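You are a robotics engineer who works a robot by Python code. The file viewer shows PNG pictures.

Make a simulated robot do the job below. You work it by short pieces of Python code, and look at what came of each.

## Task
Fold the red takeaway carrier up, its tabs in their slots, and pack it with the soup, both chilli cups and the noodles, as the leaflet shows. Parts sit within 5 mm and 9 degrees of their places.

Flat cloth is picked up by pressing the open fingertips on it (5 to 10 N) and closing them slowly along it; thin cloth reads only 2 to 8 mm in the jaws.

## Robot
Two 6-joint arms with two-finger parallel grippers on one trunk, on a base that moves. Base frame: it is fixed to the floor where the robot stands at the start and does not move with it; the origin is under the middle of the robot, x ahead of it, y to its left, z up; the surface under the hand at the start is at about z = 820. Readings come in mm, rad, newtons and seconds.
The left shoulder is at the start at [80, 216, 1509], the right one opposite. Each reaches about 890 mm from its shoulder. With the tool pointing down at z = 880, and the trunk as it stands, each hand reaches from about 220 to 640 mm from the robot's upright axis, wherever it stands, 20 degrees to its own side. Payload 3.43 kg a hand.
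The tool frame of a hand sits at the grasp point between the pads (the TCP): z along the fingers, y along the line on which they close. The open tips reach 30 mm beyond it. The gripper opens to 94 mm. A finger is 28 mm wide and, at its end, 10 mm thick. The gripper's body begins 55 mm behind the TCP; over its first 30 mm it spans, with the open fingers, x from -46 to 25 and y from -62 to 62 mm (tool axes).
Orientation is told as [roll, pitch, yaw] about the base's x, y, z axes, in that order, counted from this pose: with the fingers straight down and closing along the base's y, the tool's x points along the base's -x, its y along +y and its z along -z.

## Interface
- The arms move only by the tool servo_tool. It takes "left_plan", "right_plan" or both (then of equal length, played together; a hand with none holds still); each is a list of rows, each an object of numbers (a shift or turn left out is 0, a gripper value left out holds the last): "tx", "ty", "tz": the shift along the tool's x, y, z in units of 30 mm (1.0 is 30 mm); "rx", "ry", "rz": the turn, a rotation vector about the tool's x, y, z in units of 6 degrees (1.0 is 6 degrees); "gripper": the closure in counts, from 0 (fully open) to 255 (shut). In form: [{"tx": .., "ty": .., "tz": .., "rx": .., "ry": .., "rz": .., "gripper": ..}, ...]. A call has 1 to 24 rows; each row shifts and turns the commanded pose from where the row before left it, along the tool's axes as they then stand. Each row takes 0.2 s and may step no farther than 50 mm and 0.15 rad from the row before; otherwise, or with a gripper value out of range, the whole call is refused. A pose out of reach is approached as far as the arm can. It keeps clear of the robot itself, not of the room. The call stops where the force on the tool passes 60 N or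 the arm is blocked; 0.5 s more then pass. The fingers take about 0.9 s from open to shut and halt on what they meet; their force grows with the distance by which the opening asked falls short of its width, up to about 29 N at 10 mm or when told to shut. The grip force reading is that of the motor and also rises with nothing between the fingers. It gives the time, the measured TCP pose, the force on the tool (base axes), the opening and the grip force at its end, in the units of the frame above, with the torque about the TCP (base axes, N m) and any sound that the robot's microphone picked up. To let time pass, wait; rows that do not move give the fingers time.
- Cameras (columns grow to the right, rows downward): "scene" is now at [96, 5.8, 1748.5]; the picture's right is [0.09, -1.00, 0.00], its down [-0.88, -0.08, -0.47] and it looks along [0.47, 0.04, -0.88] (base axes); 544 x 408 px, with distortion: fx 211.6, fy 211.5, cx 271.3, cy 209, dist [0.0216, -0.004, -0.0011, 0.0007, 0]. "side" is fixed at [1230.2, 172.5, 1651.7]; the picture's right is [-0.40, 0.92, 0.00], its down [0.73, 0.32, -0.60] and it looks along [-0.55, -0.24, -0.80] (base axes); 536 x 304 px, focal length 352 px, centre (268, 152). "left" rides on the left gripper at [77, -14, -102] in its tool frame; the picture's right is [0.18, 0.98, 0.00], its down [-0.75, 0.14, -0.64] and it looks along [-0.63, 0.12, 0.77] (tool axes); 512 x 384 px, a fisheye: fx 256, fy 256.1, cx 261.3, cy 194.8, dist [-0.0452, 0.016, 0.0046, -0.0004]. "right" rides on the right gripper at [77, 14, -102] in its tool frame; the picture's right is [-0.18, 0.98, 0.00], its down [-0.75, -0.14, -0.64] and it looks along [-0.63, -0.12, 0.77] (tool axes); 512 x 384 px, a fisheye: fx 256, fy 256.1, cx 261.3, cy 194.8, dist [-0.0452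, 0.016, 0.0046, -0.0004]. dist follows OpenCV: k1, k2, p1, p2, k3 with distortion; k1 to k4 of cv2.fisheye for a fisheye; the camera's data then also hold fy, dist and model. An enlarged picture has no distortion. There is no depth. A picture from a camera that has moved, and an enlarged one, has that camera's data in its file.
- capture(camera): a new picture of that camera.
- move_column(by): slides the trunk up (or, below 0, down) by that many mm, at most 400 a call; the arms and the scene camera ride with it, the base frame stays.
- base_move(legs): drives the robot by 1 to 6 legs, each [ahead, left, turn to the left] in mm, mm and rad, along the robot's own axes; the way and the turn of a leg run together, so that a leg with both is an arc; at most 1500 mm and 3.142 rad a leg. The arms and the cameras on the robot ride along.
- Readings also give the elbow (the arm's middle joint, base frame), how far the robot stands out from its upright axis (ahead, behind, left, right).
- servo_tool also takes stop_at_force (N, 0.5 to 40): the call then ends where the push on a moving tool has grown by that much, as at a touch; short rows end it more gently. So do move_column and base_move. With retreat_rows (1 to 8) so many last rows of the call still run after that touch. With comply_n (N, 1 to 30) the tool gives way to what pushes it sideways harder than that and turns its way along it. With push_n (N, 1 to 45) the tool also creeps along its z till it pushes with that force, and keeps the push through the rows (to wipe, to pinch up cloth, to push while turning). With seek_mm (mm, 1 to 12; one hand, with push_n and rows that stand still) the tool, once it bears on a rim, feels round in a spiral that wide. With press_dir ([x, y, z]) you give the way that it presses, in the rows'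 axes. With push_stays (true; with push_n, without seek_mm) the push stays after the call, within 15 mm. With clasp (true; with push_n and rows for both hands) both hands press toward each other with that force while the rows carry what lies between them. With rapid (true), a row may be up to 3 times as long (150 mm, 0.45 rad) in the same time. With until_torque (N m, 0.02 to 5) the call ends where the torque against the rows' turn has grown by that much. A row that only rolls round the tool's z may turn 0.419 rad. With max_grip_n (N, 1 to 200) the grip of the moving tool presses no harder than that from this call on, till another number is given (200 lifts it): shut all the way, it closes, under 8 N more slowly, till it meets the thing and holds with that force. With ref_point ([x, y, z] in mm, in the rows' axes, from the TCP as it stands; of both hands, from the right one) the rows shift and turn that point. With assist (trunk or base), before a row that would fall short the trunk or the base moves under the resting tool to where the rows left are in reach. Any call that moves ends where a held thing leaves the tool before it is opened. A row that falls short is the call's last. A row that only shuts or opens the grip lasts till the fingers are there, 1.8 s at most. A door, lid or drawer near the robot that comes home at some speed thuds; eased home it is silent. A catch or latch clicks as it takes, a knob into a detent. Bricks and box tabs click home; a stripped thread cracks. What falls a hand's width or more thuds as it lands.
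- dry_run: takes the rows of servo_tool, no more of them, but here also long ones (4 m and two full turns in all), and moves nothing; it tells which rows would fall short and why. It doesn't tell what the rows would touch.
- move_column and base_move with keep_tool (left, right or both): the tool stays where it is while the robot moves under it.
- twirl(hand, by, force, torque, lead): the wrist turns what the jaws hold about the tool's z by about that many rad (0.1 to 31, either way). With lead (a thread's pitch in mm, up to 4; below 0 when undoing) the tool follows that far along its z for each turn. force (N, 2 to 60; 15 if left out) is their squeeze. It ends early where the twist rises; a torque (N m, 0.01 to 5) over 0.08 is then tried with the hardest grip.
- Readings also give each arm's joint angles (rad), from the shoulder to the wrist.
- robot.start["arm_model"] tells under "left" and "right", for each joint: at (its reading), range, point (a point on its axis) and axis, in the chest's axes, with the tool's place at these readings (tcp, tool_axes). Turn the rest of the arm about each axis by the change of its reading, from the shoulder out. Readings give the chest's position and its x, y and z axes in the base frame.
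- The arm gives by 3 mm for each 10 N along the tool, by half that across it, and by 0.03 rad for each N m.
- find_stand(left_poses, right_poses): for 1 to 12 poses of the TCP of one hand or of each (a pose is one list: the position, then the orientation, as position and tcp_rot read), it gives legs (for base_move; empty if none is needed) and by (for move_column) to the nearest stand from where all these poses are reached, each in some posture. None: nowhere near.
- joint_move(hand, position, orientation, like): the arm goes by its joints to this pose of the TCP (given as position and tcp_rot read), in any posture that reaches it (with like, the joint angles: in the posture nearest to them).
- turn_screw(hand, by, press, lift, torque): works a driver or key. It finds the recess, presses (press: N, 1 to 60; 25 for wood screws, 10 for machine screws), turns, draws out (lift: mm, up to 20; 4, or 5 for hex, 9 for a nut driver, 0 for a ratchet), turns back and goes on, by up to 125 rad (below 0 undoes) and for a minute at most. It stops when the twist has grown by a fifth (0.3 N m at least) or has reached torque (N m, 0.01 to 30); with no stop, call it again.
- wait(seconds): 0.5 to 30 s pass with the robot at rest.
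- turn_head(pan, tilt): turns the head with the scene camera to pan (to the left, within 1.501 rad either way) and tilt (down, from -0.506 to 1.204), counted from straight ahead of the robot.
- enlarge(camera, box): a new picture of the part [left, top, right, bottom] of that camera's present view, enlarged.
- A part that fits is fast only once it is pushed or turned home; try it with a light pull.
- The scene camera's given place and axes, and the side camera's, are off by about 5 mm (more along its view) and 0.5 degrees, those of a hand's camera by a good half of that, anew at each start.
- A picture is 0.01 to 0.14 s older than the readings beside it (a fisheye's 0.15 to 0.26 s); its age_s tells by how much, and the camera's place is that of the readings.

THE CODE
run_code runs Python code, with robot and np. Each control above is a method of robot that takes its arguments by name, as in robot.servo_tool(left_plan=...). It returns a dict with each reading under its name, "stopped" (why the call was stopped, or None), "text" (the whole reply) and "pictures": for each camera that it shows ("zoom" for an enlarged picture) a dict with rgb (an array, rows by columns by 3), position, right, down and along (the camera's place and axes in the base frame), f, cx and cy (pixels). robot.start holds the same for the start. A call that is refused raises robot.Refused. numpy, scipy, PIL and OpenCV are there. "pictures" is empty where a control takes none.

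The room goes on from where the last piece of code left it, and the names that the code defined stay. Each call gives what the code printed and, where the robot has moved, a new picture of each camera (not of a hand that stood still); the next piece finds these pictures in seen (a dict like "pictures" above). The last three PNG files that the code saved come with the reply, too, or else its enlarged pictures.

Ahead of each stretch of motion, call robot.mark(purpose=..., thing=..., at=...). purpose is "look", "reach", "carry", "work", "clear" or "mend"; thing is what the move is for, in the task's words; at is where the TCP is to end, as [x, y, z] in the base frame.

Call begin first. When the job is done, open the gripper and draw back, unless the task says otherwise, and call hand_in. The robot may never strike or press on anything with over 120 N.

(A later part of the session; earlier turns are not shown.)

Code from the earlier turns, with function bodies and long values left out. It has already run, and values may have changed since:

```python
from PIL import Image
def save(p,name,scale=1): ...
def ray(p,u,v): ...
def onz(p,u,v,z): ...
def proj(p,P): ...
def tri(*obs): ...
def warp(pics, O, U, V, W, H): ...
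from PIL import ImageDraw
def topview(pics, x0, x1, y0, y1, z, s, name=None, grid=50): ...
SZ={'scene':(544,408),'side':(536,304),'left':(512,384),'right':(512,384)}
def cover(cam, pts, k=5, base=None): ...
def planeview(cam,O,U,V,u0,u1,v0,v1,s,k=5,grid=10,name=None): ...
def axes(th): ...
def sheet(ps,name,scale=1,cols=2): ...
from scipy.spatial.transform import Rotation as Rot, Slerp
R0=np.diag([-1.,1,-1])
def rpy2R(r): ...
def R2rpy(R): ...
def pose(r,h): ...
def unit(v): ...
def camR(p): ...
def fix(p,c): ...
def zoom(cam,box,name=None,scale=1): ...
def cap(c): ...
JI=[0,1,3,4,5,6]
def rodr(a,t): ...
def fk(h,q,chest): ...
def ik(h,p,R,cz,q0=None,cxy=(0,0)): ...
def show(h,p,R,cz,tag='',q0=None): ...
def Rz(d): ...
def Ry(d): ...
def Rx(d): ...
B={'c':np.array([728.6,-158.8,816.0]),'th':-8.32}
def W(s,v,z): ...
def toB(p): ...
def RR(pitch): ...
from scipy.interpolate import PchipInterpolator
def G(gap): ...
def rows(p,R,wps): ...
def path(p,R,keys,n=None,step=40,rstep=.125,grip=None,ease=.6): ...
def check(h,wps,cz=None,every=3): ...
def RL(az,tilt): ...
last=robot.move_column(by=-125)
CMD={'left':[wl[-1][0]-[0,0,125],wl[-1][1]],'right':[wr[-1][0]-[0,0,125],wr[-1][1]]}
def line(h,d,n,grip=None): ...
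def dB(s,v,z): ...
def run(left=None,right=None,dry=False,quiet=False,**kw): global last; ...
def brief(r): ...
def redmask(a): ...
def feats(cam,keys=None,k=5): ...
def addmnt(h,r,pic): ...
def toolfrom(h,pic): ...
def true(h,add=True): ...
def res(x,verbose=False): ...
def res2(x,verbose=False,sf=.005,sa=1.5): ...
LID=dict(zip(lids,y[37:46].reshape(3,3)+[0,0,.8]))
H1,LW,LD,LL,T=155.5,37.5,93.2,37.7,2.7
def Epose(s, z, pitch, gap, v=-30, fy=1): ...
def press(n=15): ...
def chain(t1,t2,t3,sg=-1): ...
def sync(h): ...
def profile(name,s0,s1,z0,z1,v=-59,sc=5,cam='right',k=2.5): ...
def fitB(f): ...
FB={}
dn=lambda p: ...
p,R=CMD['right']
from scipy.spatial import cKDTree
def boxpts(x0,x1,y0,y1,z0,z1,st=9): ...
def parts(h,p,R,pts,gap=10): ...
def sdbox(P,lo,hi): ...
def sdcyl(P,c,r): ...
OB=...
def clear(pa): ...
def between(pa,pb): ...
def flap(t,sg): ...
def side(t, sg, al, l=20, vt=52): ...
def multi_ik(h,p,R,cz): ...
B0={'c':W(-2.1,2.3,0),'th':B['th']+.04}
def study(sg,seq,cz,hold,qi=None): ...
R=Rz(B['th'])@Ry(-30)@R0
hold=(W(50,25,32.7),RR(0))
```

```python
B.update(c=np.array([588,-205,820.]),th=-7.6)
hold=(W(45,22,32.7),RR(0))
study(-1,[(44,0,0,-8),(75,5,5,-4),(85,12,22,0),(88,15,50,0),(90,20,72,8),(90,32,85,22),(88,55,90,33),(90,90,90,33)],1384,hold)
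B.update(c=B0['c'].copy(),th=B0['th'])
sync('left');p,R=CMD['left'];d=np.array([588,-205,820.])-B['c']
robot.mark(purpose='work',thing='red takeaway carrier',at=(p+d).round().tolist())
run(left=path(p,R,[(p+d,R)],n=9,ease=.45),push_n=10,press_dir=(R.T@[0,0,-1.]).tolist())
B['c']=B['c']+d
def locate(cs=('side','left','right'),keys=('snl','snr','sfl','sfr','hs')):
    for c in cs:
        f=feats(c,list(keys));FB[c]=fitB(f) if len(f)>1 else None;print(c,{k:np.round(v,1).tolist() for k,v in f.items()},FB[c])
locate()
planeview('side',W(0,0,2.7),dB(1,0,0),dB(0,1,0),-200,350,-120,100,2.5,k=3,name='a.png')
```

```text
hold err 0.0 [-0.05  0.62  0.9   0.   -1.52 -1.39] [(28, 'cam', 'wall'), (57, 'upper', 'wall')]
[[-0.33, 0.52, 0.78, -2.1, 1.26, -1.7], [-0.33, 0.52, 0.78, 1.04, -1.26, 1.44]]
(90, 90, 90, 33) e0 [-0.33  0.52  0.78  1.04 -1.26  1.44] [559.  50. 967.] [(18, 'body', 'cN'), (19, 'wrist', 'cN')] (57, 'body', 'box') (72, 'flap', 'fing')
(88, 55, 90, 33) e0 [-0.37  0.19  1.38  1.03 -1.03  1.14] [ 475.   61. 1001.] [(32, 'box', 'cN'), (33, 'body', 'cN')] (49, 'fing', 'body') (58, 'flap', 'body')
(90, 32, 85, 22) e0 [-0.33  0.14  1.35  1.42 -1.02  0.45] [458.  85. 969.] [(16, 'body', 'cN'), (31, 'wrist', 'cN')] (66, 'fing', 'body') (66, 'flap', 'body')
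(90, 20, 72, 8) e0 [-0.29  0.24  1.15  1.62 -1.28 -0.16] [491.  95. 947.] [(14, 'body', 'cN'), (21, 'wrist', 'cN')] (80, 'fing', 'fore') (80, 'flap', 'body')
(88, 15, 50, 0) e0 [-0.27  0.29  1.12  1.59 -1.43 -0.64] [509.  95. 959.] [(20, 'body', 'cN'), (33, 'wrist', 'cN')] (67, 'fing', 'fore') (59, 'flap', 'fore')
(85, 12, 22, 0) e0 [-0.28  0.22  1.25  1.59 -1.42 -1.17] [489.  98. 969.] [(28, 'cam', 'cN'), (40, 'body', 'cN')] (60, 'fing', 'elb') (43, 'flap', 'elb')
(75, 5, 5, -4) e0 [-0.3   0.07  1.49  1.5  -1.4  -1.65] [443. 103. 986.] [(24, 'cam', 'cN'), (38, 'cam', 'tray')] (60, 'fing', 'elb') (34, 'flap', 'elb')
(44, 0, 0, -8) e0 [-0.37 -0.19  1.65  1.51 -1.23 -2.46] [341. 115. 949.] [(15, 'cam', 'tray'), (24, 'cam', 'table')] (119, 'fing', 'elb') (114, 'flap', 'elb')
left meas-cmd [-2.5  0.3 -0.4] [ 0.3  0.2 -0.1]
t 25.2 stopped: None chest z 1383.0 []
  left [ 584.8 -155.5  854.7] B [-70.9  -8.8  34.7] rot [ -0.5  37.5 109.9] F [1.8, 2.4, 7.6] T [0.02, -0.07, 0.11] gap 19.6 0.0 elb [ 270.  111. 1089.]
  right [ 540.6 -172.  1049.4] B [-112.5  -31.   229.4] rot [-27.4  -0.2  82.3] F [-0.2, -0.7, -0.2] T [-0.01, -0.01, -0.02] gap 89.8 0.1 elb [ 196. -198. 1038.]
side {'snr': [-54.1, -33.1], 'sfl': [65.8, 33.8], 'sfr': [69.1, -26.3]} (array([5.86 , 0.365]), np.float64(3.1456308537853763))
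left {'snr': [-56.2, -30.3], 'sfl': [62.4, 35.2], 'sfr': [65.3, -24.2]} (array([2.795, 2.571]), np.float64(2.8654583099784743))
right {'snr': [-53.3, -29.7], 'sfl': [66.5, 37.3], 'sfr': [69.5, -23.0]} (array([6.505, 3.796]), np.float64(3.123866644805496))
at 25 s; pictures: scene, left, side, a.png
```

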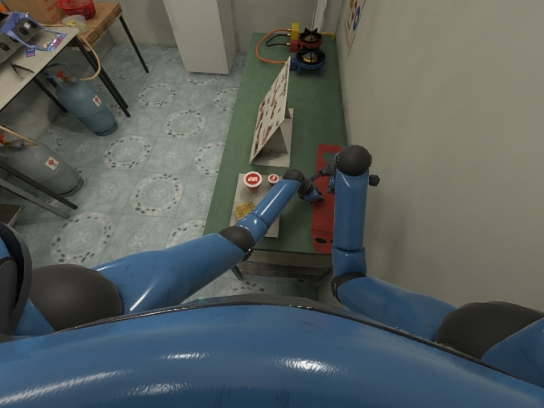

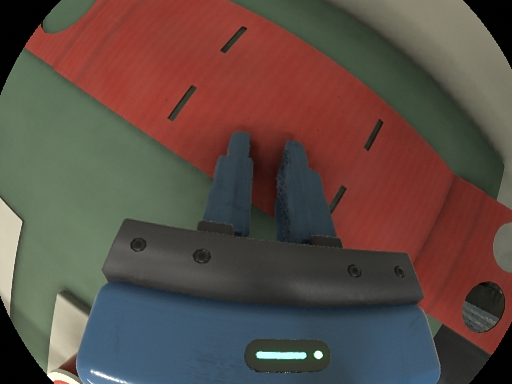

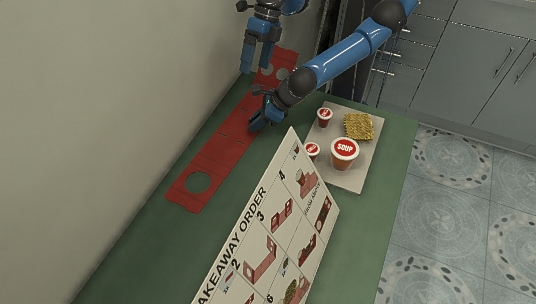

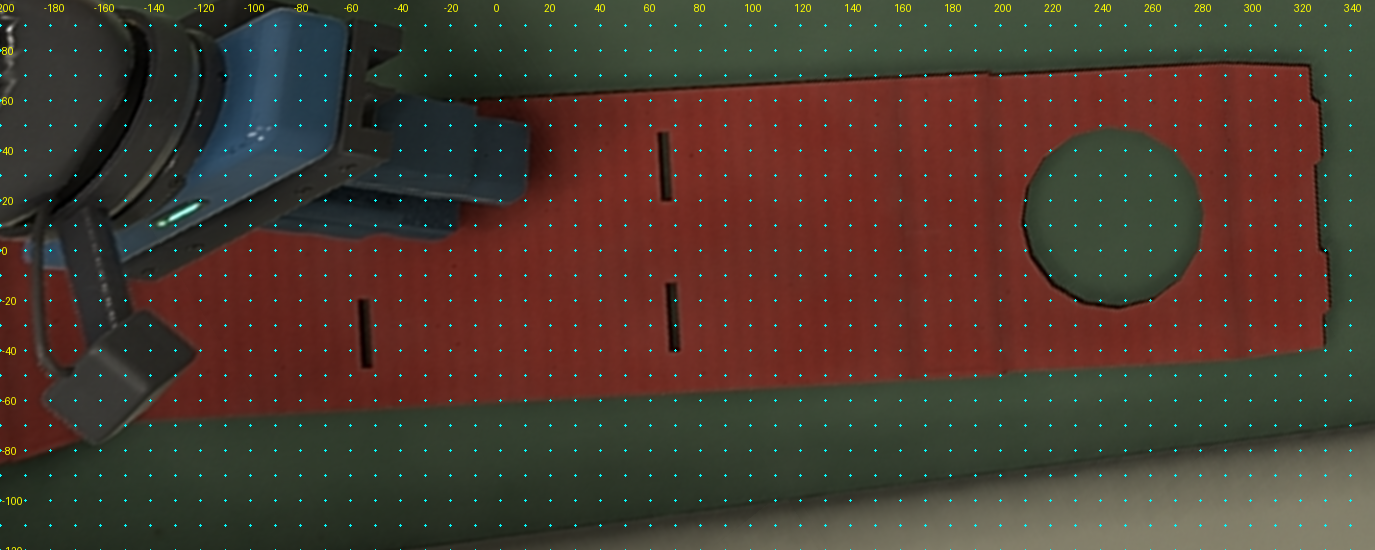

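```python
from scipy.ndimage import map_coordinates
BC={c:dict(c=W(*FB[c][0],0),th=B['th']+FB[c][1]) for c in FB}
B.update(c=BC['left']['c'].copy(),th=-4.6);print(BC)
def outline(t,sg,face=0):
    P,D,N=chain(*t,sg);o=[]
    def q(i,l,v):
        c=P[i]+l*D[i]+face*T/2*N[i];return W(c[0],v,c[1])
    half=[(0,0,60.2),(0,LW,60.2),(1,0,59),(1,LD,59),(2,0,59),(2,LL-3,56),(2,LL-3,43),(2,LL,41),(2,LL,19),(2,LL-3,17)]
    o.append([q(*a) for a in half]+[q(i,l,-v) for i,l,v in half[::-1]]+[q(*half[0])])
    for hv,r in(((29.2,22),(-29.2,22)) if sg<0 else((0,36),)):
        o.append([q(1,LD/2+r*np.cos(a),hv+r*np.sin(a)) for a in np.linspace(0,2*np.pi,17)])
    for sv in(30.16,-30.16): o.append([W(sg*61.66+a*2.3,sv+b*13.8,T) for a,b in((1,1),(1,-1),(-1,-1),(-1,1),(1,1))])
    return [np.array(x) for x in o]
def look(cam,P,r,name=None,lines=(),scale=2):
    base=cap(cam);P=np.array(P,float);uv=proj(base,P)[0];k=r/np.linalg.norm(P-base['position'])*base['f'];w,h=SZ[cam]
    p=zoom(cam,[max(0,uv[0]-k),max(0,uv[1]-k),min(w,uv[0]+k),min(h,uv[1]+k)])
    im=Image.fromarray(np.array(p['rgb']).astype(np.uint8));im=im.resize((int(im.width*scale),int(im.height*scale)),Image.LANCZOS);d=ImageDraw.Draw(im)
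    for L in lines:
        if ((L-p['position'])@p['along']).min()>5: d.line([tuple(x) for x in (proj(p,L)+.5)*scale-.5],fill='yellow')
    if name:im.save(name)
    return p
Bs=dict(B)
B.update(BC['side']);a=look('side',W(-230,0,70),100,'a.png',outline((43,0,0),-1))
B.update(BC['right']);b_=look('right',W(-230,0,70),100,'b.png',outline((43,0,0),-1))
B.update(Bs)
```

```text
{'side': {'c': array([ 593.857, -205.41 ,  820.   ]), 'th': np.float64(-4.418619506952014)}, 'left': {'c': array([ 591.109, -202.819,  820.   ]), 'th': np.float64(-4.698792050758916)}, 'right': {'c': array([ 594.948, -202.093,  820.   ]), 'th': np.float64(-4.440383715931894)}}
at 25 s; pictures: a.png, b.png
```

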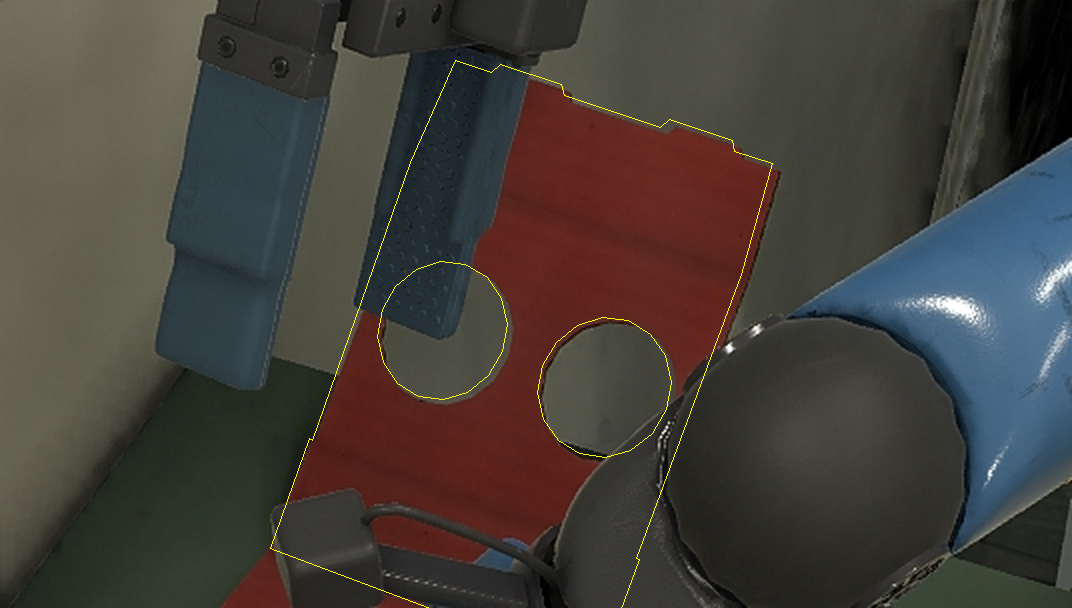

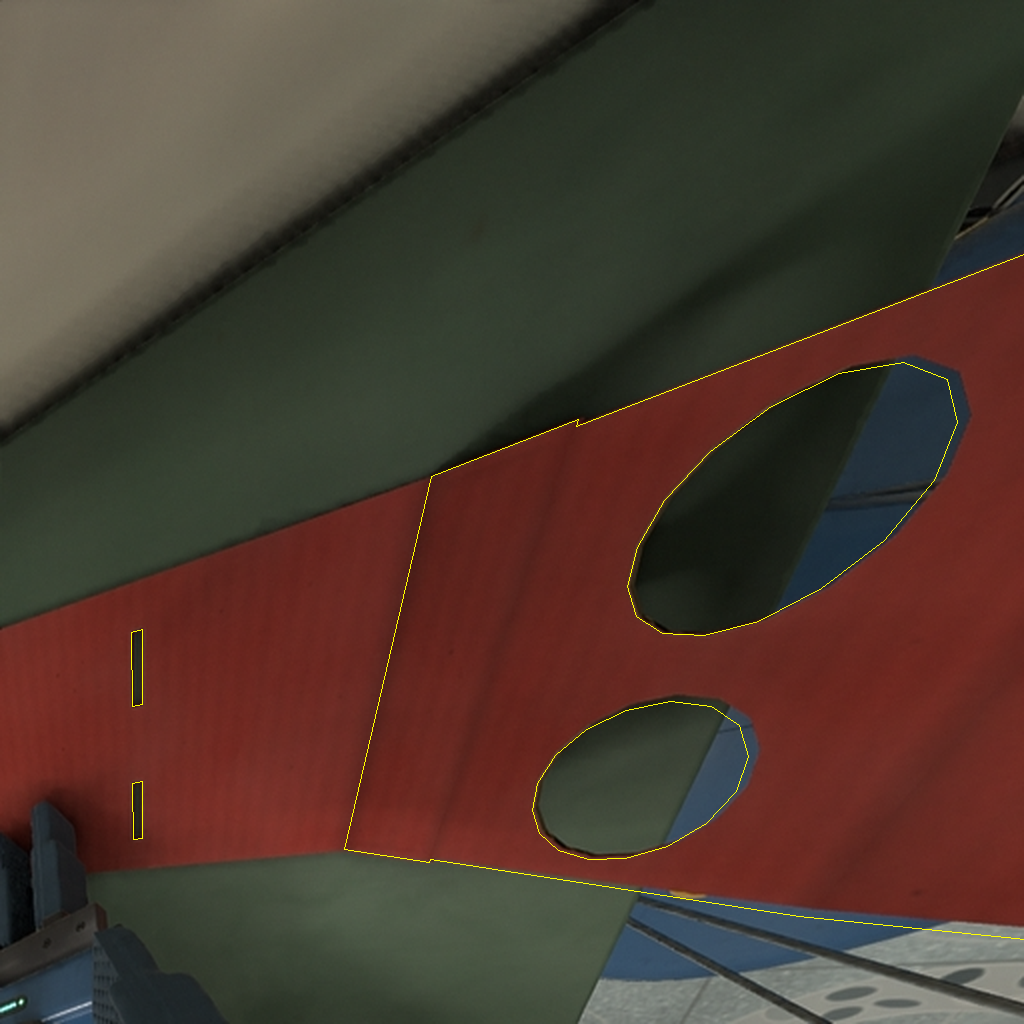

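```python
def jpath(h,qs,cz,start,end,n=None,grip=None,step=42,rstep=.14,ease=.6):
    qs=np.array(qs);ch=np.array([0,0,cz]);c=np.cumsum([0]+[np.abs((b-a)*[3,3,0,2,1,1,.8]).max() for a,b in zip(qs[:-1],qs[1:])])
    f=PchipInterpolator(c/c[-1],qs);u=np.linspace(0,1,200);F=[fk(h,f(x),ch) for x in u]
    L=np.cumsum([0]+[max(np.linalg.norm(b[0]-a[0])/step,Rot.from_matrix(a[1].T@b[1]).magnitude()/rstep,1e-6) for a,b in zip(F[:-1],F[1:])])
    n=n or int(np.ceil(L[-1]+2*(1-ease)));w=np.ones(n);w[0]=w[-1]=ease;out=[]
    for t in np.cumsum(w)/w.sum():
        p,R,_=fk(h,f(np.interp(t*L[-1],L,u)),ch);out.append((p+(1-t)*(start[0]-F[0][0])+t*(end[0]-F[-1][0]),Rot.from_matrix(R).as_matrix(),grip))
    out[-1]=(end[0],end[1],grip);return out
def verify(wl,wr,cz=None,flaps=(),every=2,gaps=(30,50)):
    cz=cz or last['chest position'][2];q={h:np.array(last[h+'_joint angles']) for h in CMD};n=max(len(wl or[]),len(wr or[]))
    for i in range(n):
        pa={};s=''
        for h,w,g in(('left',wl,gaps[0]),('right',wr,gaps[1])):
            x=w[min(i,len(w)-1)] if w else CMD[h];q[h],e,pts=ik(h,x[0],x[1],cz,q[h]);pa[h]=parts(h,x[0],x[1],pts,g)
            if w and i<len(w):s+=f' {h[0]} e{e:.0f} {q[h][JI].round(2)} {x[0].round()} {clear(pa[h])[0]}'+''.join(str(between(pa[h],flap(*f))[:2]) for f in flaps)
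        if i%every==0 or i==n-1:print(i,s,between(pa['left'],pa['right']))
sync('left');sync('right');cz=1383
g=side((41,0,0),-1,-10,l=22,vt=52);pre=(g[0]-22*g[1][:,2],g[1])
q0=np.array(last['left_joint angles']);q0=ik('left',*CMD['left'],cz,q0)[0]
q3=ik('left',*pre,cz,[-.37,-.19,0,1.65,1.51,-1.23,-2.46])[0]
m=side((90,50,90),-1,40,vt=62);q1=ik('left',W(-35,75,105),m[1],cz,q0)[0]
m=side((85,12,30),-1,5,vt=80);q2=ik('left',W(-150,112,150),m[1],cz,(q1+q3)/2)[0]
WL=jpath('left',[q0,q1,q2,q3],cz,CMD['left'],pre,grip=G(30));print(len(WL))
hold=(W(58,20,32.7),RR(0))
p,R=CMD['right'];WR=[(p,R,G(50))]*0+path(p,R,[(W(10,-35,190),RR(12)),(W(58,10,90),RR(0)),(hold[0]+[0,0,3],RR(0))],n=14,grip=G(50))
verify(WL,WR,flaps=[((41,0,0),-1)])
```

```text
32
0  l e0 [-0.5   0.49  0.99  0.52 -0.97  2.17] [ 585. -154.  862.] (53, 'box', 'table')(100, 'body') r e0 [-0.1   0.25  2.08 -0.1  -1.89 -1.39] [ 548. -186. 1048.] (36, 'cam', 'wall')(92, 'elb') (18, 'cam', 'fing')
2  l e0 [-0.47  0.4   1.17  0.62 -0.94  1.89] [ 583. -146.  891.] (70, 'box', 'table')(112, 'body') r e0 [ 0.    0.35  1.9  -0.04 -1.92 -1.48] [ 574. -223. 1032.] (-3, 'cam', 'wall')(84, 'upper') (44, 'cam', 'box')
4  l e0 [-0.44  0.31  1.32  0.73 -0.93  1.59] [ 574. -135.  918.] (69, 'body', 'cN')(126, 'body') r e0 [ 0.04  0.44  1.71 -0.01 -1.93 -1.53] [ 597. -238. 1011.] (-21, 'cam', 'wall')(88, 'upper') (75, 'cam', 'box')
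6  l e0 [-0.4   0.25  1.38  0.86 -0.92  1.23] [ 560. -124.  924.] (49, 'body', 'cN')(120, 'body') r e0 [ 0.02  0.51  1.5  -0.01 -1.87 -1.52] [ 620. -230.  983.] (-13, 'cam', 'wall')(97, 'upper') (59, 'fing', 'fing')
8  l e0 [-0.37  0.22  1.38  1.03 -0.97  0.84] [ 542. -116.  922.] (31, 'body', 'cN')(110, 'fing') r e0 [-0.01  0.58  1.26 -0.01 -1.77 -1.48] [ 641. -212.  947.] (4, 'cam', 'wall')(113, 'upper') (61, 'fing', 'fing')
10  l e0 [-0.33  0.2   1.37  1.2  -1.06  0.47] [ 523. -111.  932.] (27, 'body', 'cN')(104, 'fing') r e0 [-0.03  0.66  1.01  0.   -1.67 -1.46] [ 650. -197.  909.] (18, 'cam', 'wall')(132, 'upper') (62, 'fing', 'body')
12  l e0 [-0.3   0.18  1.37  1.35 -1.15  0.14] [ 506. -106.  946.] (33, 'body', 'cN')(105, 'fing') r e0 [-0.05  0.68  0.85  0.   -1.53 -1.44] [ 650. -189.  868.] (26, 'cam', 'wall')(137, 'upper') (80, 'fing', 'body')
14  l e0 [-0.27  0.17  1.36  1.48 -1.23 -0.17] [490. -99. 962.] (36, 'body', 'cN')(109, 'fing') (71, 'fing', 'fore')
16  l e0 [-0.25  0.15  1.36  1.58 -1.31 -0.48] [476. -91. 973.] (34, 'body', 'cN')(113, 'fing') (68, 'fing', 'fore')
18  l e0 [-0.24  0.13  1.36  1.65 -1.36 -0.79] [462. -83. 977.] (32, 'body', 'cN')(113, 'fing') (68, 'fing', 'elb')
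20  l e0 [-0.24  0.1   1.36  1.66 -1.37 -1.1 ] [448. -79. 968.] (27, 'body', 'cN')(99, 'fing') (77, 'fing', 'elb')
22  l e0 [-0.24  0.05  1.39  1.66 -1.36 -1.4 ] [430. -78. 956.] (19, 'cam', 'tray')(73, 'fing') (91, 'fing', 'elb')
24  l e0 [-0.26 -0.01  1.45  1.64 -1.33 -1.68] [407. -79. 948.] (5, 'cam', 'tray')(48, 'fing') (101, 'fing', 'elb')
26  l e0 [-0.29 -0.09  1.53  1.62 -1.28 -1.94] [381. -80. 941.] (0, 'cam', 'tray')(26, 'fing') (104, 'fing', 'elb')
28  l e0 [-0.32 -0.17  1.62  1.57 -1.23 -2.2 ] [355. -80. 936.] (5, 'cam', 'tray')(12, 'fing') (115, 'fing', 'elb')
30  l e0 [-0.36 -0.25  1.7   1.52 -1.16 -2.44] [330. -79. 929.] (18, 'cam', 'tray')(12, 'fing') (131, 'fing', 'elb')
31  l e0 [-0.37 -0.27  1.73  1.5  -1.14 -2.51] [323. -78. 927.] (23, 'cam', 'tray')(18, 'fing') (136, 'fing', 'elb')
at 25 s; pictures: none, as the robot has not moved
```

```python
m=side((90,50,90),-1,35,vt=62);q1=ik('left',W(-35,78,118),m[1],cz,q0)[0]
m=side((85,12,30),-1,-4,vt=80);q2=ik('left',W(-165,112,170),m[1],cz,(q1+q3)/2)[0]
WL=jpath('left',[q0,q1,q2,q3],cz,CMD['left'],pre,grip=G(30));print(len(WL))
p,R=CMD['right'];WR=path(p,R,[(W(-22,18,222),RR(12)),(W(52,12,130),RR(0)),(hold[0]+[0,0,3],RR(0))],n=17,grip=G(50))
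verify(WL,WR,flaps=[((41,0,0),-1)])
run(WL[:17],WR,dry=True)
```

```text
32
0  l e0 [-0.49  0.5   0.99  0.54 -0.98  2.16] [ 584. -154.  862.] (53, 'box', 'table')(100, 'body') r e0 [-0.14  0.25  2.09 -0.12 -1.91 -1.36] [ 543. -174. 1051.] (48, 'cam', 'wall')(93, 'elb') (14, 'cam', 'fing')
2  l e0 [-0.45  0.41  1.15  0.69 -0.98  1.84] [ 580. -144.  891.] (68, 'box', 'cN')(112, 'body') r e0 [-0.11  0.33  1.99 -0.08 -1.99 -1.4 ] [ 554. -179. 1048.] (41, 'cam', 'wall')(86, 'upper') (23, 'cam', 'fing')
4  l e0 [-0.41  0.33  1.28  0.83 -0.98  1.54] [ 572. -133.  919.] (65, 'body', 'cN')(128, 'body') r e9 [-0.08  0.39  1.87 -0.04 -2.01 -1.43] [ 569. -183. 1043.] (35, 'cam', 'wall')(86, 'upper') (36, 'cam', 'box')
6  l e0 [-0.37  0.27  1.37  0.96 -0.98  1.21] [ 563. -122.  938.] (56, 'body', 'cN')(134, 'body') r e4 [-0.06  0.47  1.7  -0.02 -2.01 -1.44] [ 592. -187. 1027.] (29, 'cam', 'wall')(92, 'upper') (46, 'fing', 'fing')
8  l e0 [-0.34  0.23  1.4   1.08 -1.01  0.86] [ 549. -114.  948.] (50, 'body', 'cN')(132, 'body') r e0 [-0.05  0.56  1.46 -0.01 -1.94 -1.45] [ 621. -192.  995.] (24, 'cam', 'wall')(107, 'upper') (37, 'fing', 'fing')
10  l e0 [-0.31  0.21  1.43  1.2  -1.1   0.54] [ 530. -107.  959.] (51, 'body', 'cN')(129, 'fing') r e0 [-0.04  0.63  1.22 -0.   -1.83 -1.45] [ 642. -195.  959.] (21, 'cam', 'wall')(125, 'upper') (61, 'fing', 'fing')
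12  l e0 [-0.28  0.19  1.44  1.3  -1.2   0.23] [ 509. -102.  970.] (57, 'body', 'cN')(124, 'fing') r e0 [-0.04  0.65  1.08  0.   -1.73 -1.45] [ 647. -194.  925.] (21, 'cam', 'wall')(129, 'upper') (77, 'fing', 'body')
14  l e0 [-0.26  0.17  1.46  1.39 -1.3  -0.06] [487. -95. 981.] (60, 'body', 'cN')(120, 'fing') r e0 [-0.04  0.66  0.94  0.   -1.6  -1.45] [ 650. -192.  887.] (24, 'cam', 'wall')(133, 'upper') (71, 'fing', 'elb')
16  l e0 [-0.25  0.15  1.47  1.45 -1.38 -0.34] [467. -88. 989.] (59, 'body', 'cN')(116, 'fing') r e0 [-0.05  0.69  0.79  0.   -1.48 -1.44] [ 651. -188.  856.] (28, 'cam', 'wall')(139, 'elb') (59, 'fing', 'elb')
18  l e0 [-0.24  0.13  1.49  1.5  -1.44 -0.63] [449. -82. 992.] (60, 'body', 'cN')(112, 'fing') (58, 'fing', 'elb')
20  l e0 [-0.23  0.09  1.51  1.51 -1.46 -0.91] [434. -78. 989.] (61, 'body', 'cN')(102, 'fing') (66, 'fing', 'elb')
22  l e0 [-0.24  0.05  1.54  1.51 -1.45 -1.21] [419. -76. 981.] (42, 'cam', 'nood')(81, 'fing') (79, 'fing', 'elb')
24  l e0 [-0.26 -0.01  1.58  1.51 -1.41 -1.51] [399. -77. 971.] (29, 'cam', 'nood')(58, 'fing') (85, 'fing', 'elb')
26  l e0 [-0.28 -0.08  1.62  1.51 -1.36 -1.81] [377. -78. 958.] (24, 'cam', 'nood')(33, 'fing') (94, 'fing', 'elb')
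28  l e0 [-0.32 -0.16  1.67  1.51 -1.28 -2.12] [353. -79. 945.] (18, 'cam', 'tray')(15, 'fing') (110, 'fing', 'elb')
30  l e0 [-0.36 -0.25  1.71  1.5  -1.17 -2.42] [329. -79. 931.] (20, 'cam', 'tray')(12, 'fing') (130, 'fing', 'elb')
31  l e0 [-0.37 -0.27  1.73  1.5  -1.14 -2.51] [323. -78. 927.] (23, 'cam', 'tray')(18, 'fing') (136, 'fing', 'elb')
right hand would fall short: row 5 (row 5: joint 5 at its end (1 is at the shoulder); short by 7.0 mm and 0.07 rad; another posture of the arm reaches the last pose; with assist the robot looks for a place from which the rows are in reach)
at 25 s; pictures: scene, side
```

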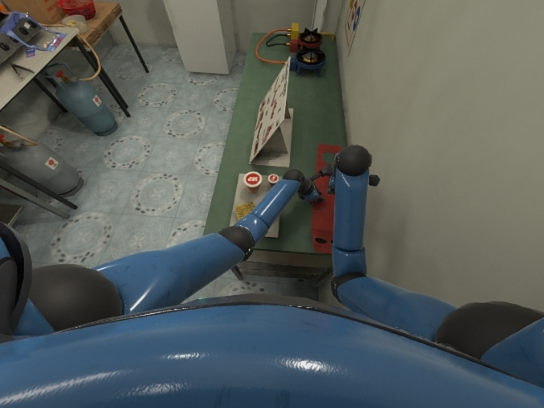

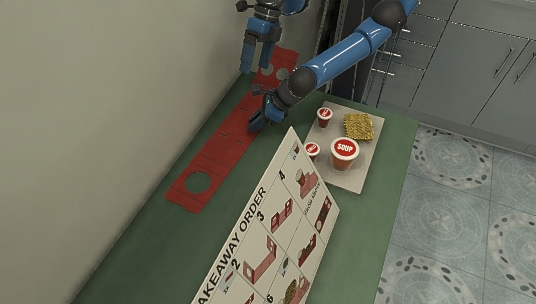

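```python
p,R=CMD['right'];WR=[(p,R,G(50))]*2+path(p,R,[(W(-18,20,222),RR(20)),(W(52,14,130),RR(4)),(hold[0]+[0,0,3],RR(0))],n=15,grip=G(50))
WL=[(w[0],w[1],None if i<3 else G(30)) for i,w in enumerate(WL)]
t=robot.dry_run(left_plan=rows(*CMD['left'],WL[:17]),right_plan=rows(*CMD['right'],WR))['text'];print(t)
assert 'every row' in t
robot.mark(purpose='reach',thing='red takeaway carrier',at=hold[0].round().tolist())
run(WL[:17],WR)
robot.mark(purpose='work',thing='red takeaway carrier',at=hold[0].round().tolist())
run(right=line('right',[0,0,0],4),push_n=18,push_stays=True)
robot.mark(purpose='reach',thing='red takeaway carrier',at=g[0].round().tolist())
run(left=WL[17:])
locate()
look('left',W(-270,50,100),55,'a.png',outline((41,0,0),-1))
```

```text
every row is in reach
left meas-cmd [ 0.5 -1.7 -1.8] [ 0.8  0.8 -0.1]
right meas-cmd [-1.   0.4 -0.2] [-0.2  0.   0.1]
t 29.7 stopped: None chest z 1383.3 []
  left [467.2 -89.9 986.8] B [-132.6  102.6  166.8] rot [-82.6 -22.8  -6.1] F [0.8, 0.1, 0.5] T [0.02, 0.02, 0.01] gap 30.3 0.0 elb [ 168.  192. 1032.]
  right [ 649.5 -187.1  855.5] B [56.9 20.4 35.5] rot [ 0.   0.2 85.5] F [0.0, 0.2, -0.5] T [0.01, 0.0, 0.03] gap 49.9 0.0 elb [ 340. -204. 1126.]
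right meas-cmd [-0.5 -0.6 -3.2] [-0.2 -0.1  0.2]
t 30.7 stopped: None chest z 1383.3 []
  left [463.7 -89.8 987.6] B [-136.1  102.4  167.6] rot [-82.6 -23.   -6.1] F [0.2, -0.5, -0.2] T [0.01, -0.02, 0.02] gap 30.3 0.1 elb [ 168.  192. 1032.]
  right [ 650.  -188.1  852.5] B [57.5 19.4 32.5] rot [-0.1  0.2 85.6] F [-5.0, -1.7, 18.0] T [0.07, 0.24, 0.05] gap 50.4 0.1 elb [ 343. -205. 1131.]
left meas-cmd [-2.9 -0.5 -0.2] [ 0.7  0.7 -0.2]
t 34.2 stopped: None chest z 1383.2 []
  left [319.8 -78.2 927.3] B [-280.4  102.5  107.3] rot [  80.4  -40.9 -171. ] F [-0.2, -0.1, -0.1] T [-0.01, -0.03, 0.01] gap 30.3 0.1 elb [  20.  241. 1024.]
  right [ 650.2 -188.   852.5] B [57.7 19.5 32.5] rot [ 0.   0.2 85.6] F [-4.6, -1.2, 17.8] T [0.06, 0.18, 0.02] gap 50.4 0.1 elb [ 343. -205. 1131.]
side {'snl': [-59.1, 27.6], 'hs': [242.0, -1.8]} (array([ 2.597, -2.431]), np.float64(0.13947457461365578))
left {} None
right {'snl': [-62.4, 29.8], 'snr': [-62.1, -31.0], 'sfl': [61.6, 29.9], 'sfr': [61.7, -30.6], 'hs': [239.1, -0.3]} (array([-0.29 , -0.489]), np.float64(0.05319603370290237))
at 34 s; pictures: scene, right, left, side, a.png
```

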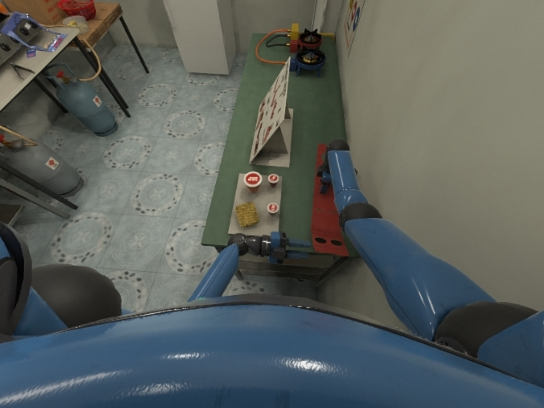

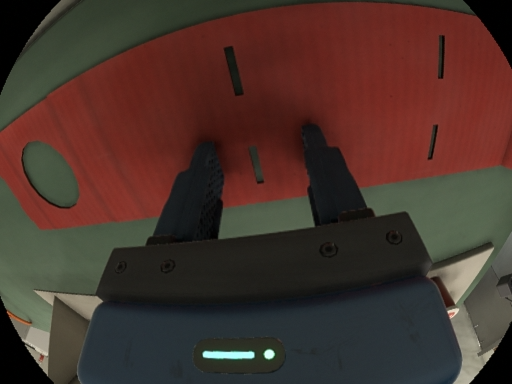

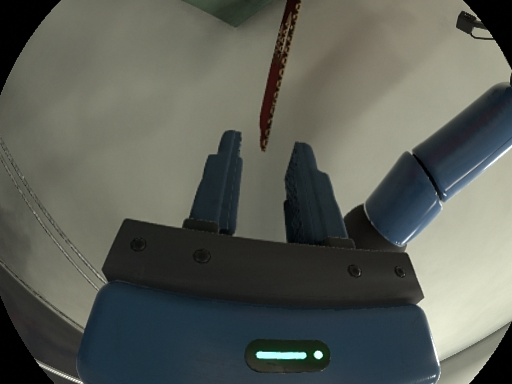

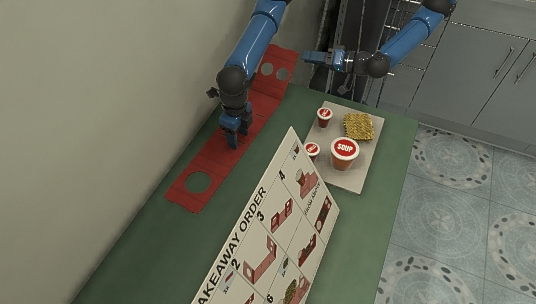

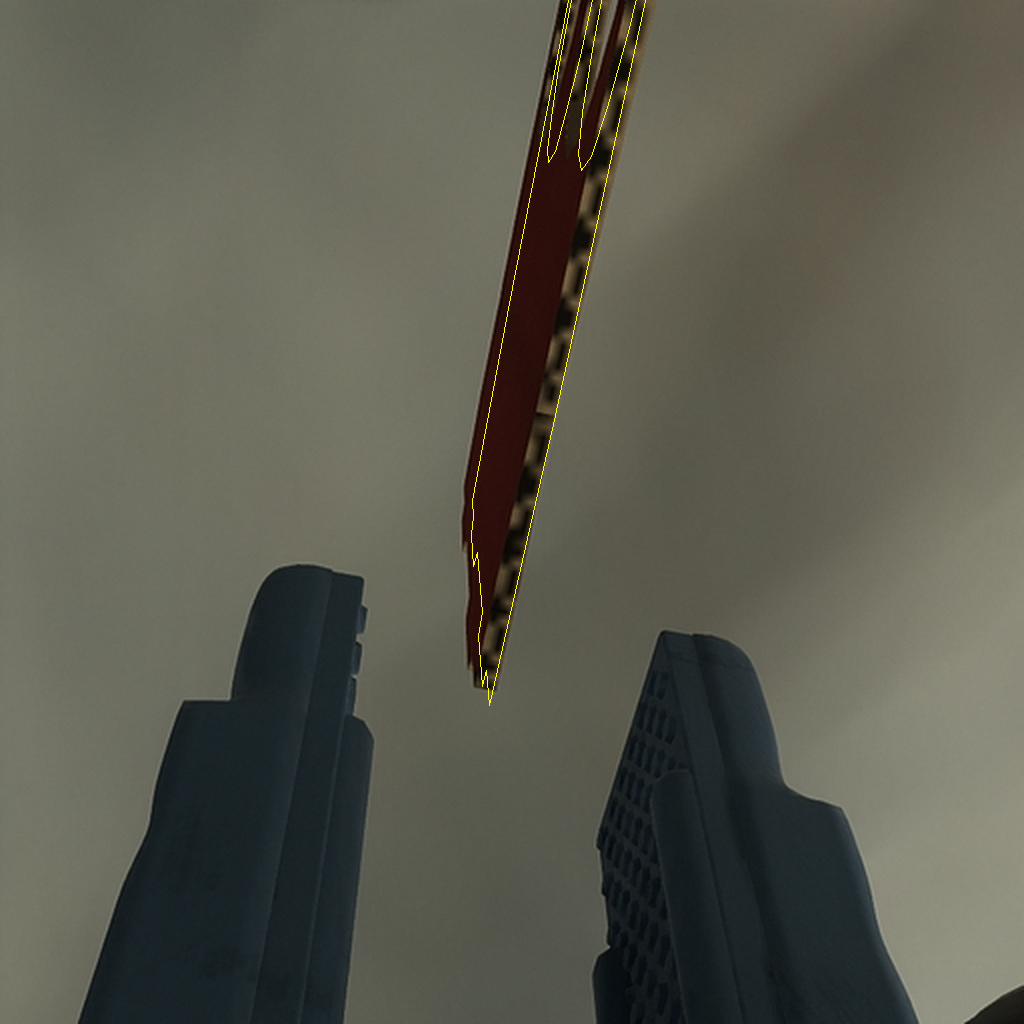

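```python
def fingerlines(h):
    p,R=true(h,False);gp=last[h+'_finger_gap'];o=[]
    for s in(1,-1): o.append(np.array([[14,s*gp/2,0],[14,s*gp/2,30],[-14,s*gp/2,30],[-14,s*gp/2,0]])@R.T+p)
    return o
p,R=true('left');print(p,pose(last,'left')[0],CMD['left'][0])
L=outline((40.7,0,0),-1)+fingerlines('left')
a=look('side',W(-268,65,100),45,'a.png',L);b_=look('scene',W(-268,65,100),55,'b.png',L);c_=look('left',W(-270,50,100),45,'c.png',L)
```

```text
[320.132 -77.385 927.474] [319.8 -78.2 927.3] [322.722 -77.682 927.454]
at 34 s; pictures: a.png, b.png, c.png
```

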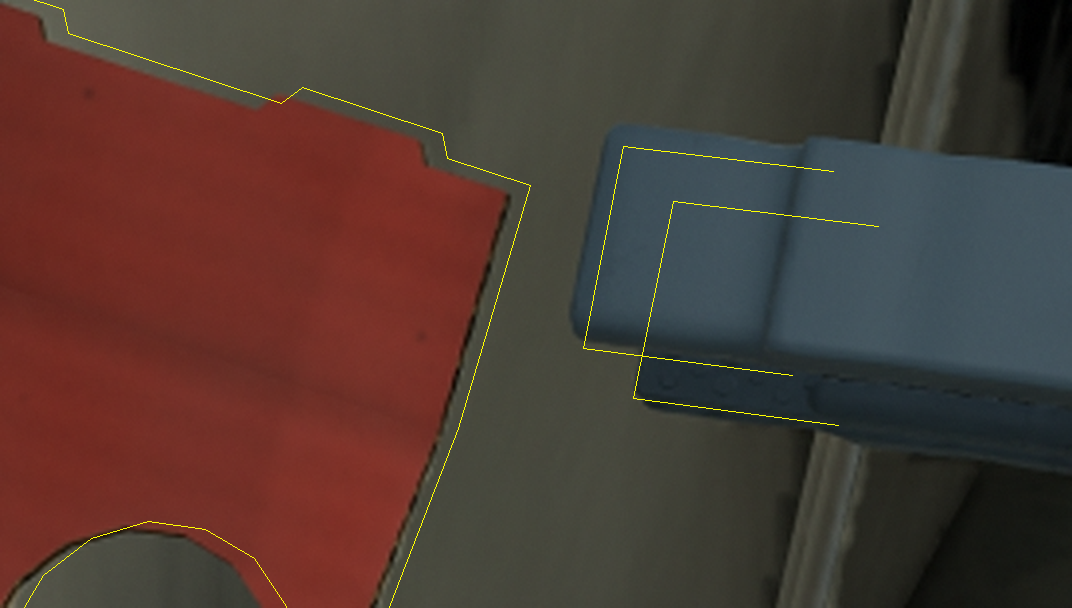

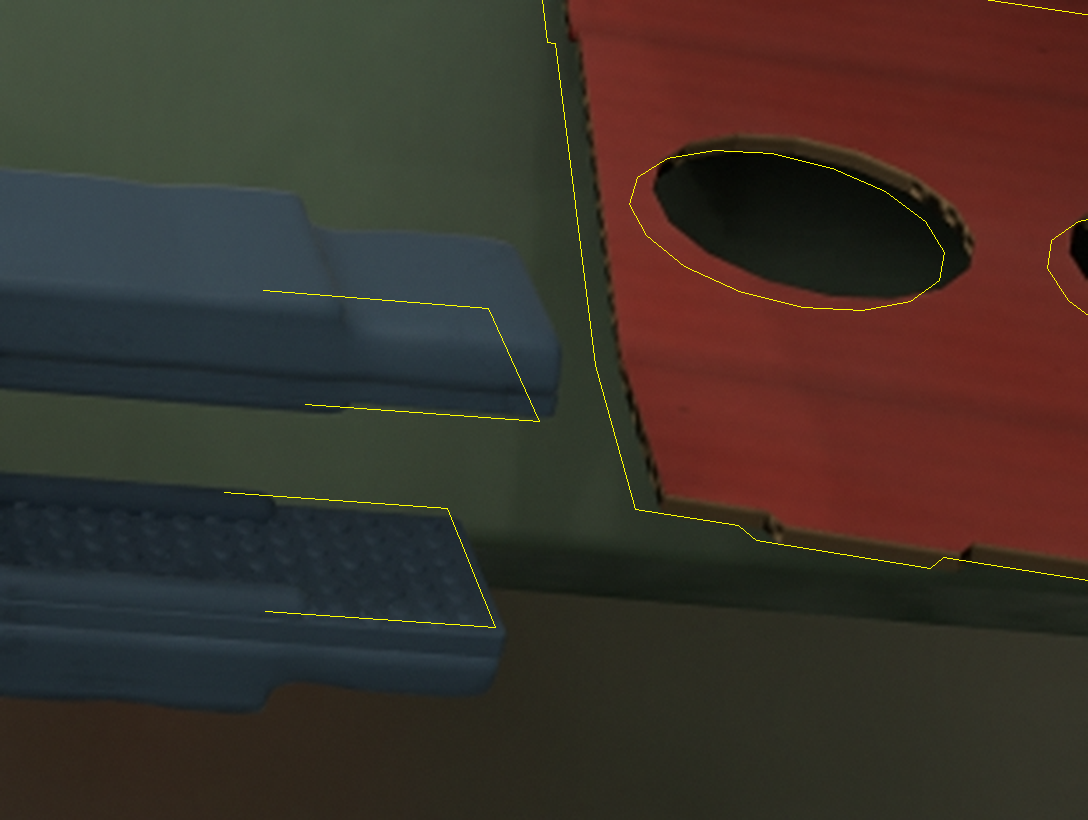

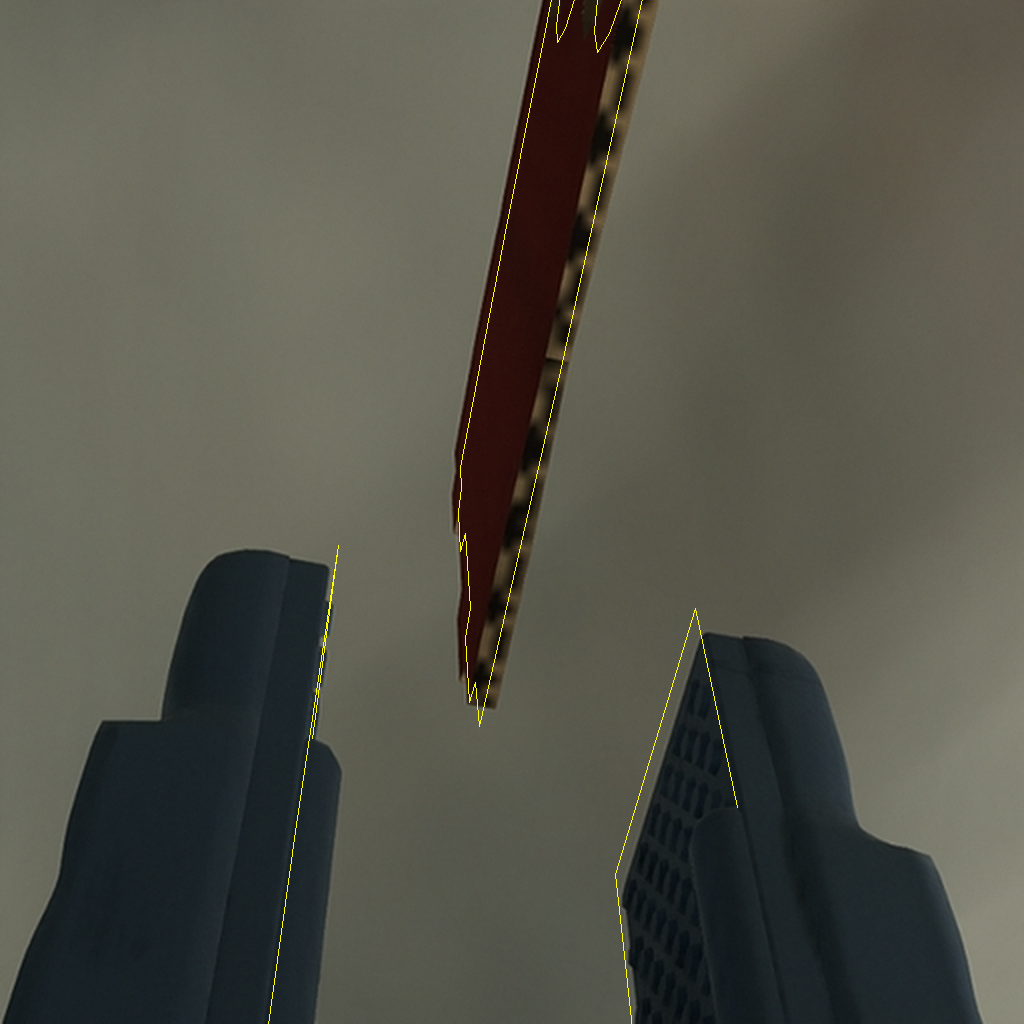

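```python
def side2(t,sg,al,lu,vu,grip=None):
    # upper finger corner (tool 14,0,28) at lu along the leg, at v=vu
    P,D,N=chain(*t,sg);R=side(t,sg,al)[1];c=P[2]+lu*D[2]
    return (W(c[0],vu,c[1])-R@np.array([14,0,28.]),R,grip)
CMD['left']=list(true('left',False))
g=side2((40.7,0,0),-1,-10,5.8,46)
w=path(*CMD['left'],[g],n=4,grip=G(16))
run(left=w+[(g[0],g[1],255.)],max_grip_n=12)
p,R=true('left');print(p,CMD['left'][0])
L=outline((40.7,0,0),-1)+fingerlines('left')
a=look('side',W(-268,65,100),45,'a.png',L);c_=look('left',W(-270,50,100),45,'c.png')
```

```text
left meas-cmd [ 0.4 -1.   0.1] [ 0.  -0.  -0.2]
t 36.3 stopped: None chest z 1383.2 []
  left [ 325.  -111.   922.6] B [-272.6   70.2  102.6] rot [  81.5  -39.9 -171.7] F [-1.2, 1.3, 1.2] T [0.02, -0.01, 0.07] gap 2.5 10.5 elb [  40.  236. 1021.]
  right [ 650.3 -188.   852.5] B [57.8 19.5 32.5] rot [-0.1  0.2 85.6] F [-3.6, -2.0, 17.1] T [0.0, 0.2, 0.01] gap 50.4 0.2 elb [ 343. -205. 1131.]
[ 323.55  -110.89   921.806] [ 324.57  -110.001  922.523]
at 36 s; pictures: scene, left, side, a.png, c.png
```

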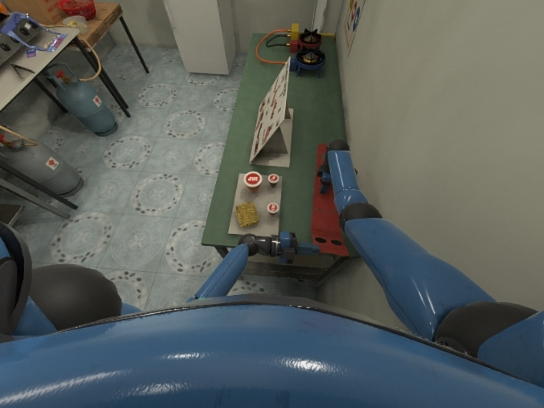

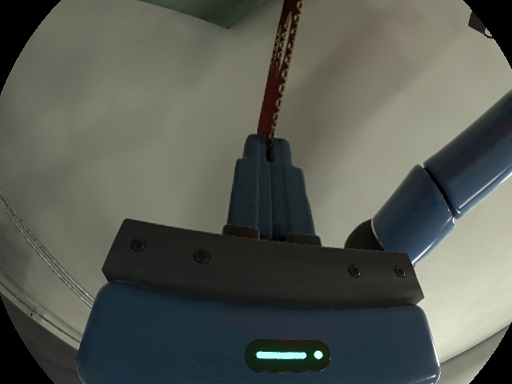

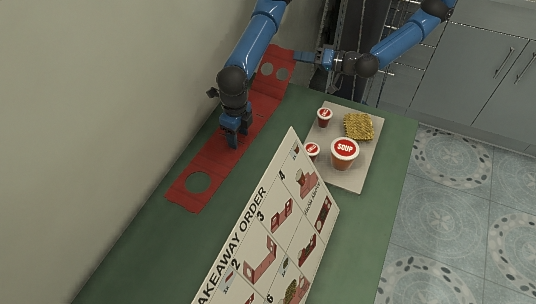

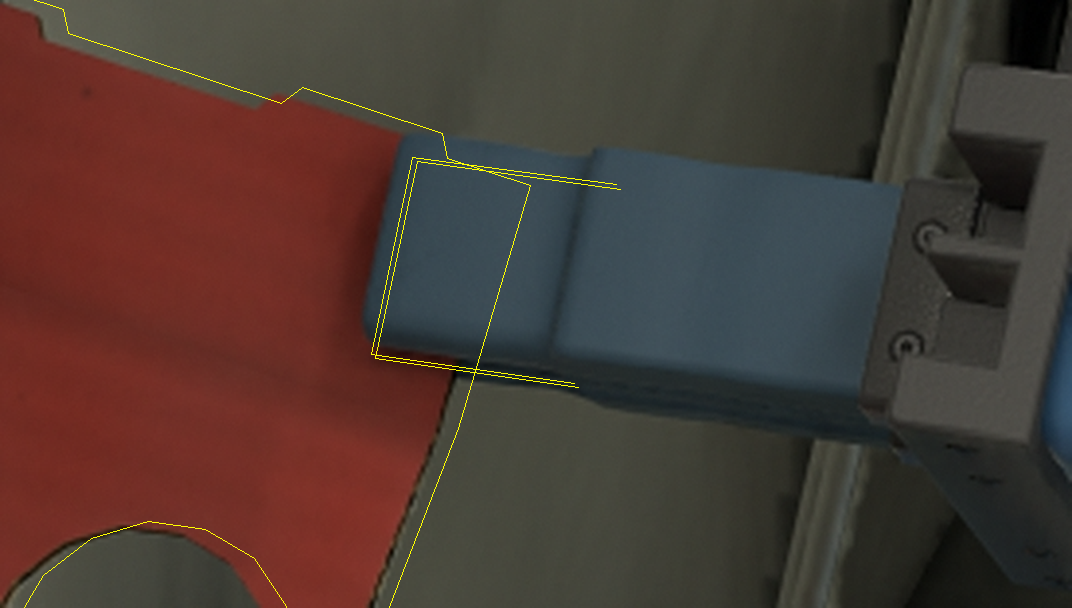

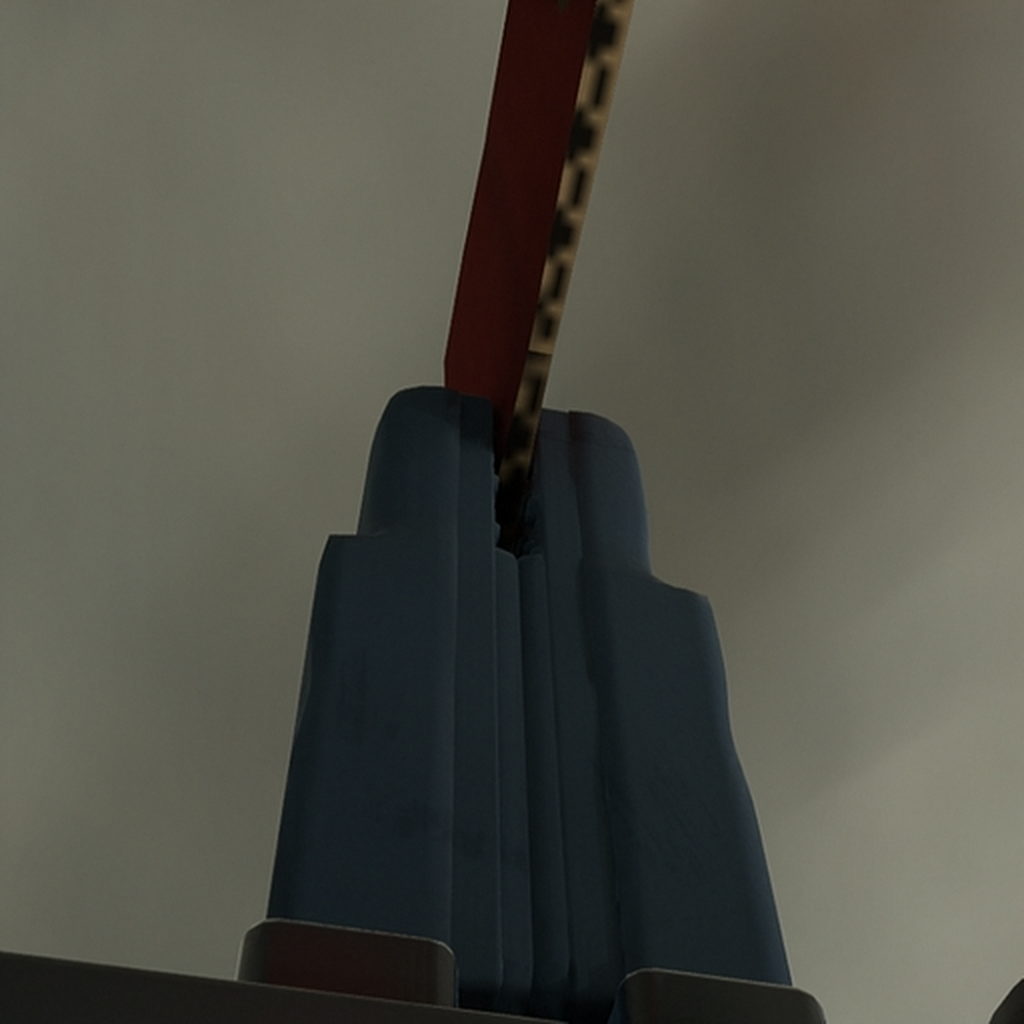

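```python
def legcoords(t,sg,p,R):
    P,D,N=chain(*t,sg);c=toB(p+R@np.array([14,0,28.]));d=c[[0,2]]-P[2];return d@D[2],c[1],d@N[2]
def foldpath(keys,sg,n=None,rstep=.135,step=22,ease=.6):
    keys=np.array(keys,float);F=lambda k:side2(k[:3],sg,*k[3:6])
    ds=lambda a,b:max(np.linalg.norm(b[0]-a[0])/step,Rot.from_matrix(a[1].T@b[1]).magnitude()/rstep,1e-6)
    c=np.cumsum([0]+[ds(F(a),F(b)) for a,b in zip(keys[:-1],keys[1:])]);f=PchipInterpolator(c/c[-1],keys);u=np.linspace(0,1,150)
    Q=[F(f(x)) for x in u];L=np.cumsum([0]+[ds(a,b) for a,b in zip(Q[:-1],Q[1:])])
    n=n or int(np.ceil(L[-1]+2*(1-ease)));w=np.ones(n);w[0]=w[-1]=ease
    return [F(f(np.interp(t*L[-1],L,u))) for t in np.cumsum(w)/w.sum()]
sync('left');lu,vu,nn=legcoords((40.7,0,0),-1,*CMD['left']);print(lu,vu,nn)
K1=[(40.4,0,0,-10,lu,vu),(60,4,4,-10,lu,vu),(76,9,10,-10,lu,vu),(85,14,22,-10,lu,vu),(88,18,42,-10,lu,vu)]
w=foldpath(K1,-1);verify(w,None,gaps=(3,50),every=3)
robot.mark(purpose='work',thing='red takeaway carrier',at=w[-1][0].round().tolist())
run(left=w+[w[-1]]*2)
p,R=true('left');print(p,CMD['left'][0],legcoords((88,18,42),-1,p,R))
L=outline((88,18,42),-1)
a=look('side',W(-130,20,90),110,'a.png',L);c_=look('left',W(-130,58,130),70,'c.png',L)
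```

```text
6.049640737966955 45.031903404402975 1.1598762328260892
0  l e0 [-0.47 -0.21  1.69  1.48 -1.05 -2.4 ] [ 331. -111.  930.] (21, 'cam', 'tray') (130, 'fing', 'elb')
3  l e0 [-0.41 -0.09  1.7   1.38 -1.19 -1.86] [ 372. -115.  960.] (40, 'cam', 'tray') (85, 'fing', 'elb')
6  l e0 [-0.36  0.06  1.58  1.37 -1.31 -1.44] [ 418. -118.  974.] (42, 'cam', 'cN') (60, 'fing', 'elb')
9  l e0 [-0.33  0.21  1.39  1.4  -1.4  -1.11] [ 456. -122.  974.] (35, 'cam', 'cN') (57, 'fing', 'elb')
12  l e0 [-0.31  0.32  1.18  1.46 -1.46 -0.82] [ 480. -123.  967.] (40, 'cam', 'cN') (65, 'fing', 'fore')
14  l e0 [-0.3   0.37  1.07  1.49 -1.49 -0.68] [ 487. -124.  962.] (41, 'body', 'cN') (68, 'fing', 'fore')
left meas-cmd [0.5 1.3 1.9] [-0.1 -0.2  0.3]
t 39.8 stopped: None chest z 1383.2 []
  left [ 487.4 -122.7  963.4] B [-109.8   71.5  143.4] rot [-83.8 -31.7 -16. ] F [0.5, 1.9, 1.6] T [-0.12, -0.08, 0.02] gap 2.5 9.9 elb [ 238.  167. 1061.]
  right [ 650.4 -187.9  852.5] B [57.9 19.6 32.5] rot [-0.1  0.2 85.6] F [-3.4, -1.9, 16.4] T [0.03, 0.19, 0.07] gap 50.4 0.1 elb [ 343. -205. 1131.]
[ 488.652 -122.701  963.089] [ 486.919 -124.034  961.505] (np.float64(8.367800583934336), np.float64(46.42179593862166), np.float64(0.4272152570176735))
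at 40 s; pictures: scene, left, side, a.png, c.png
```

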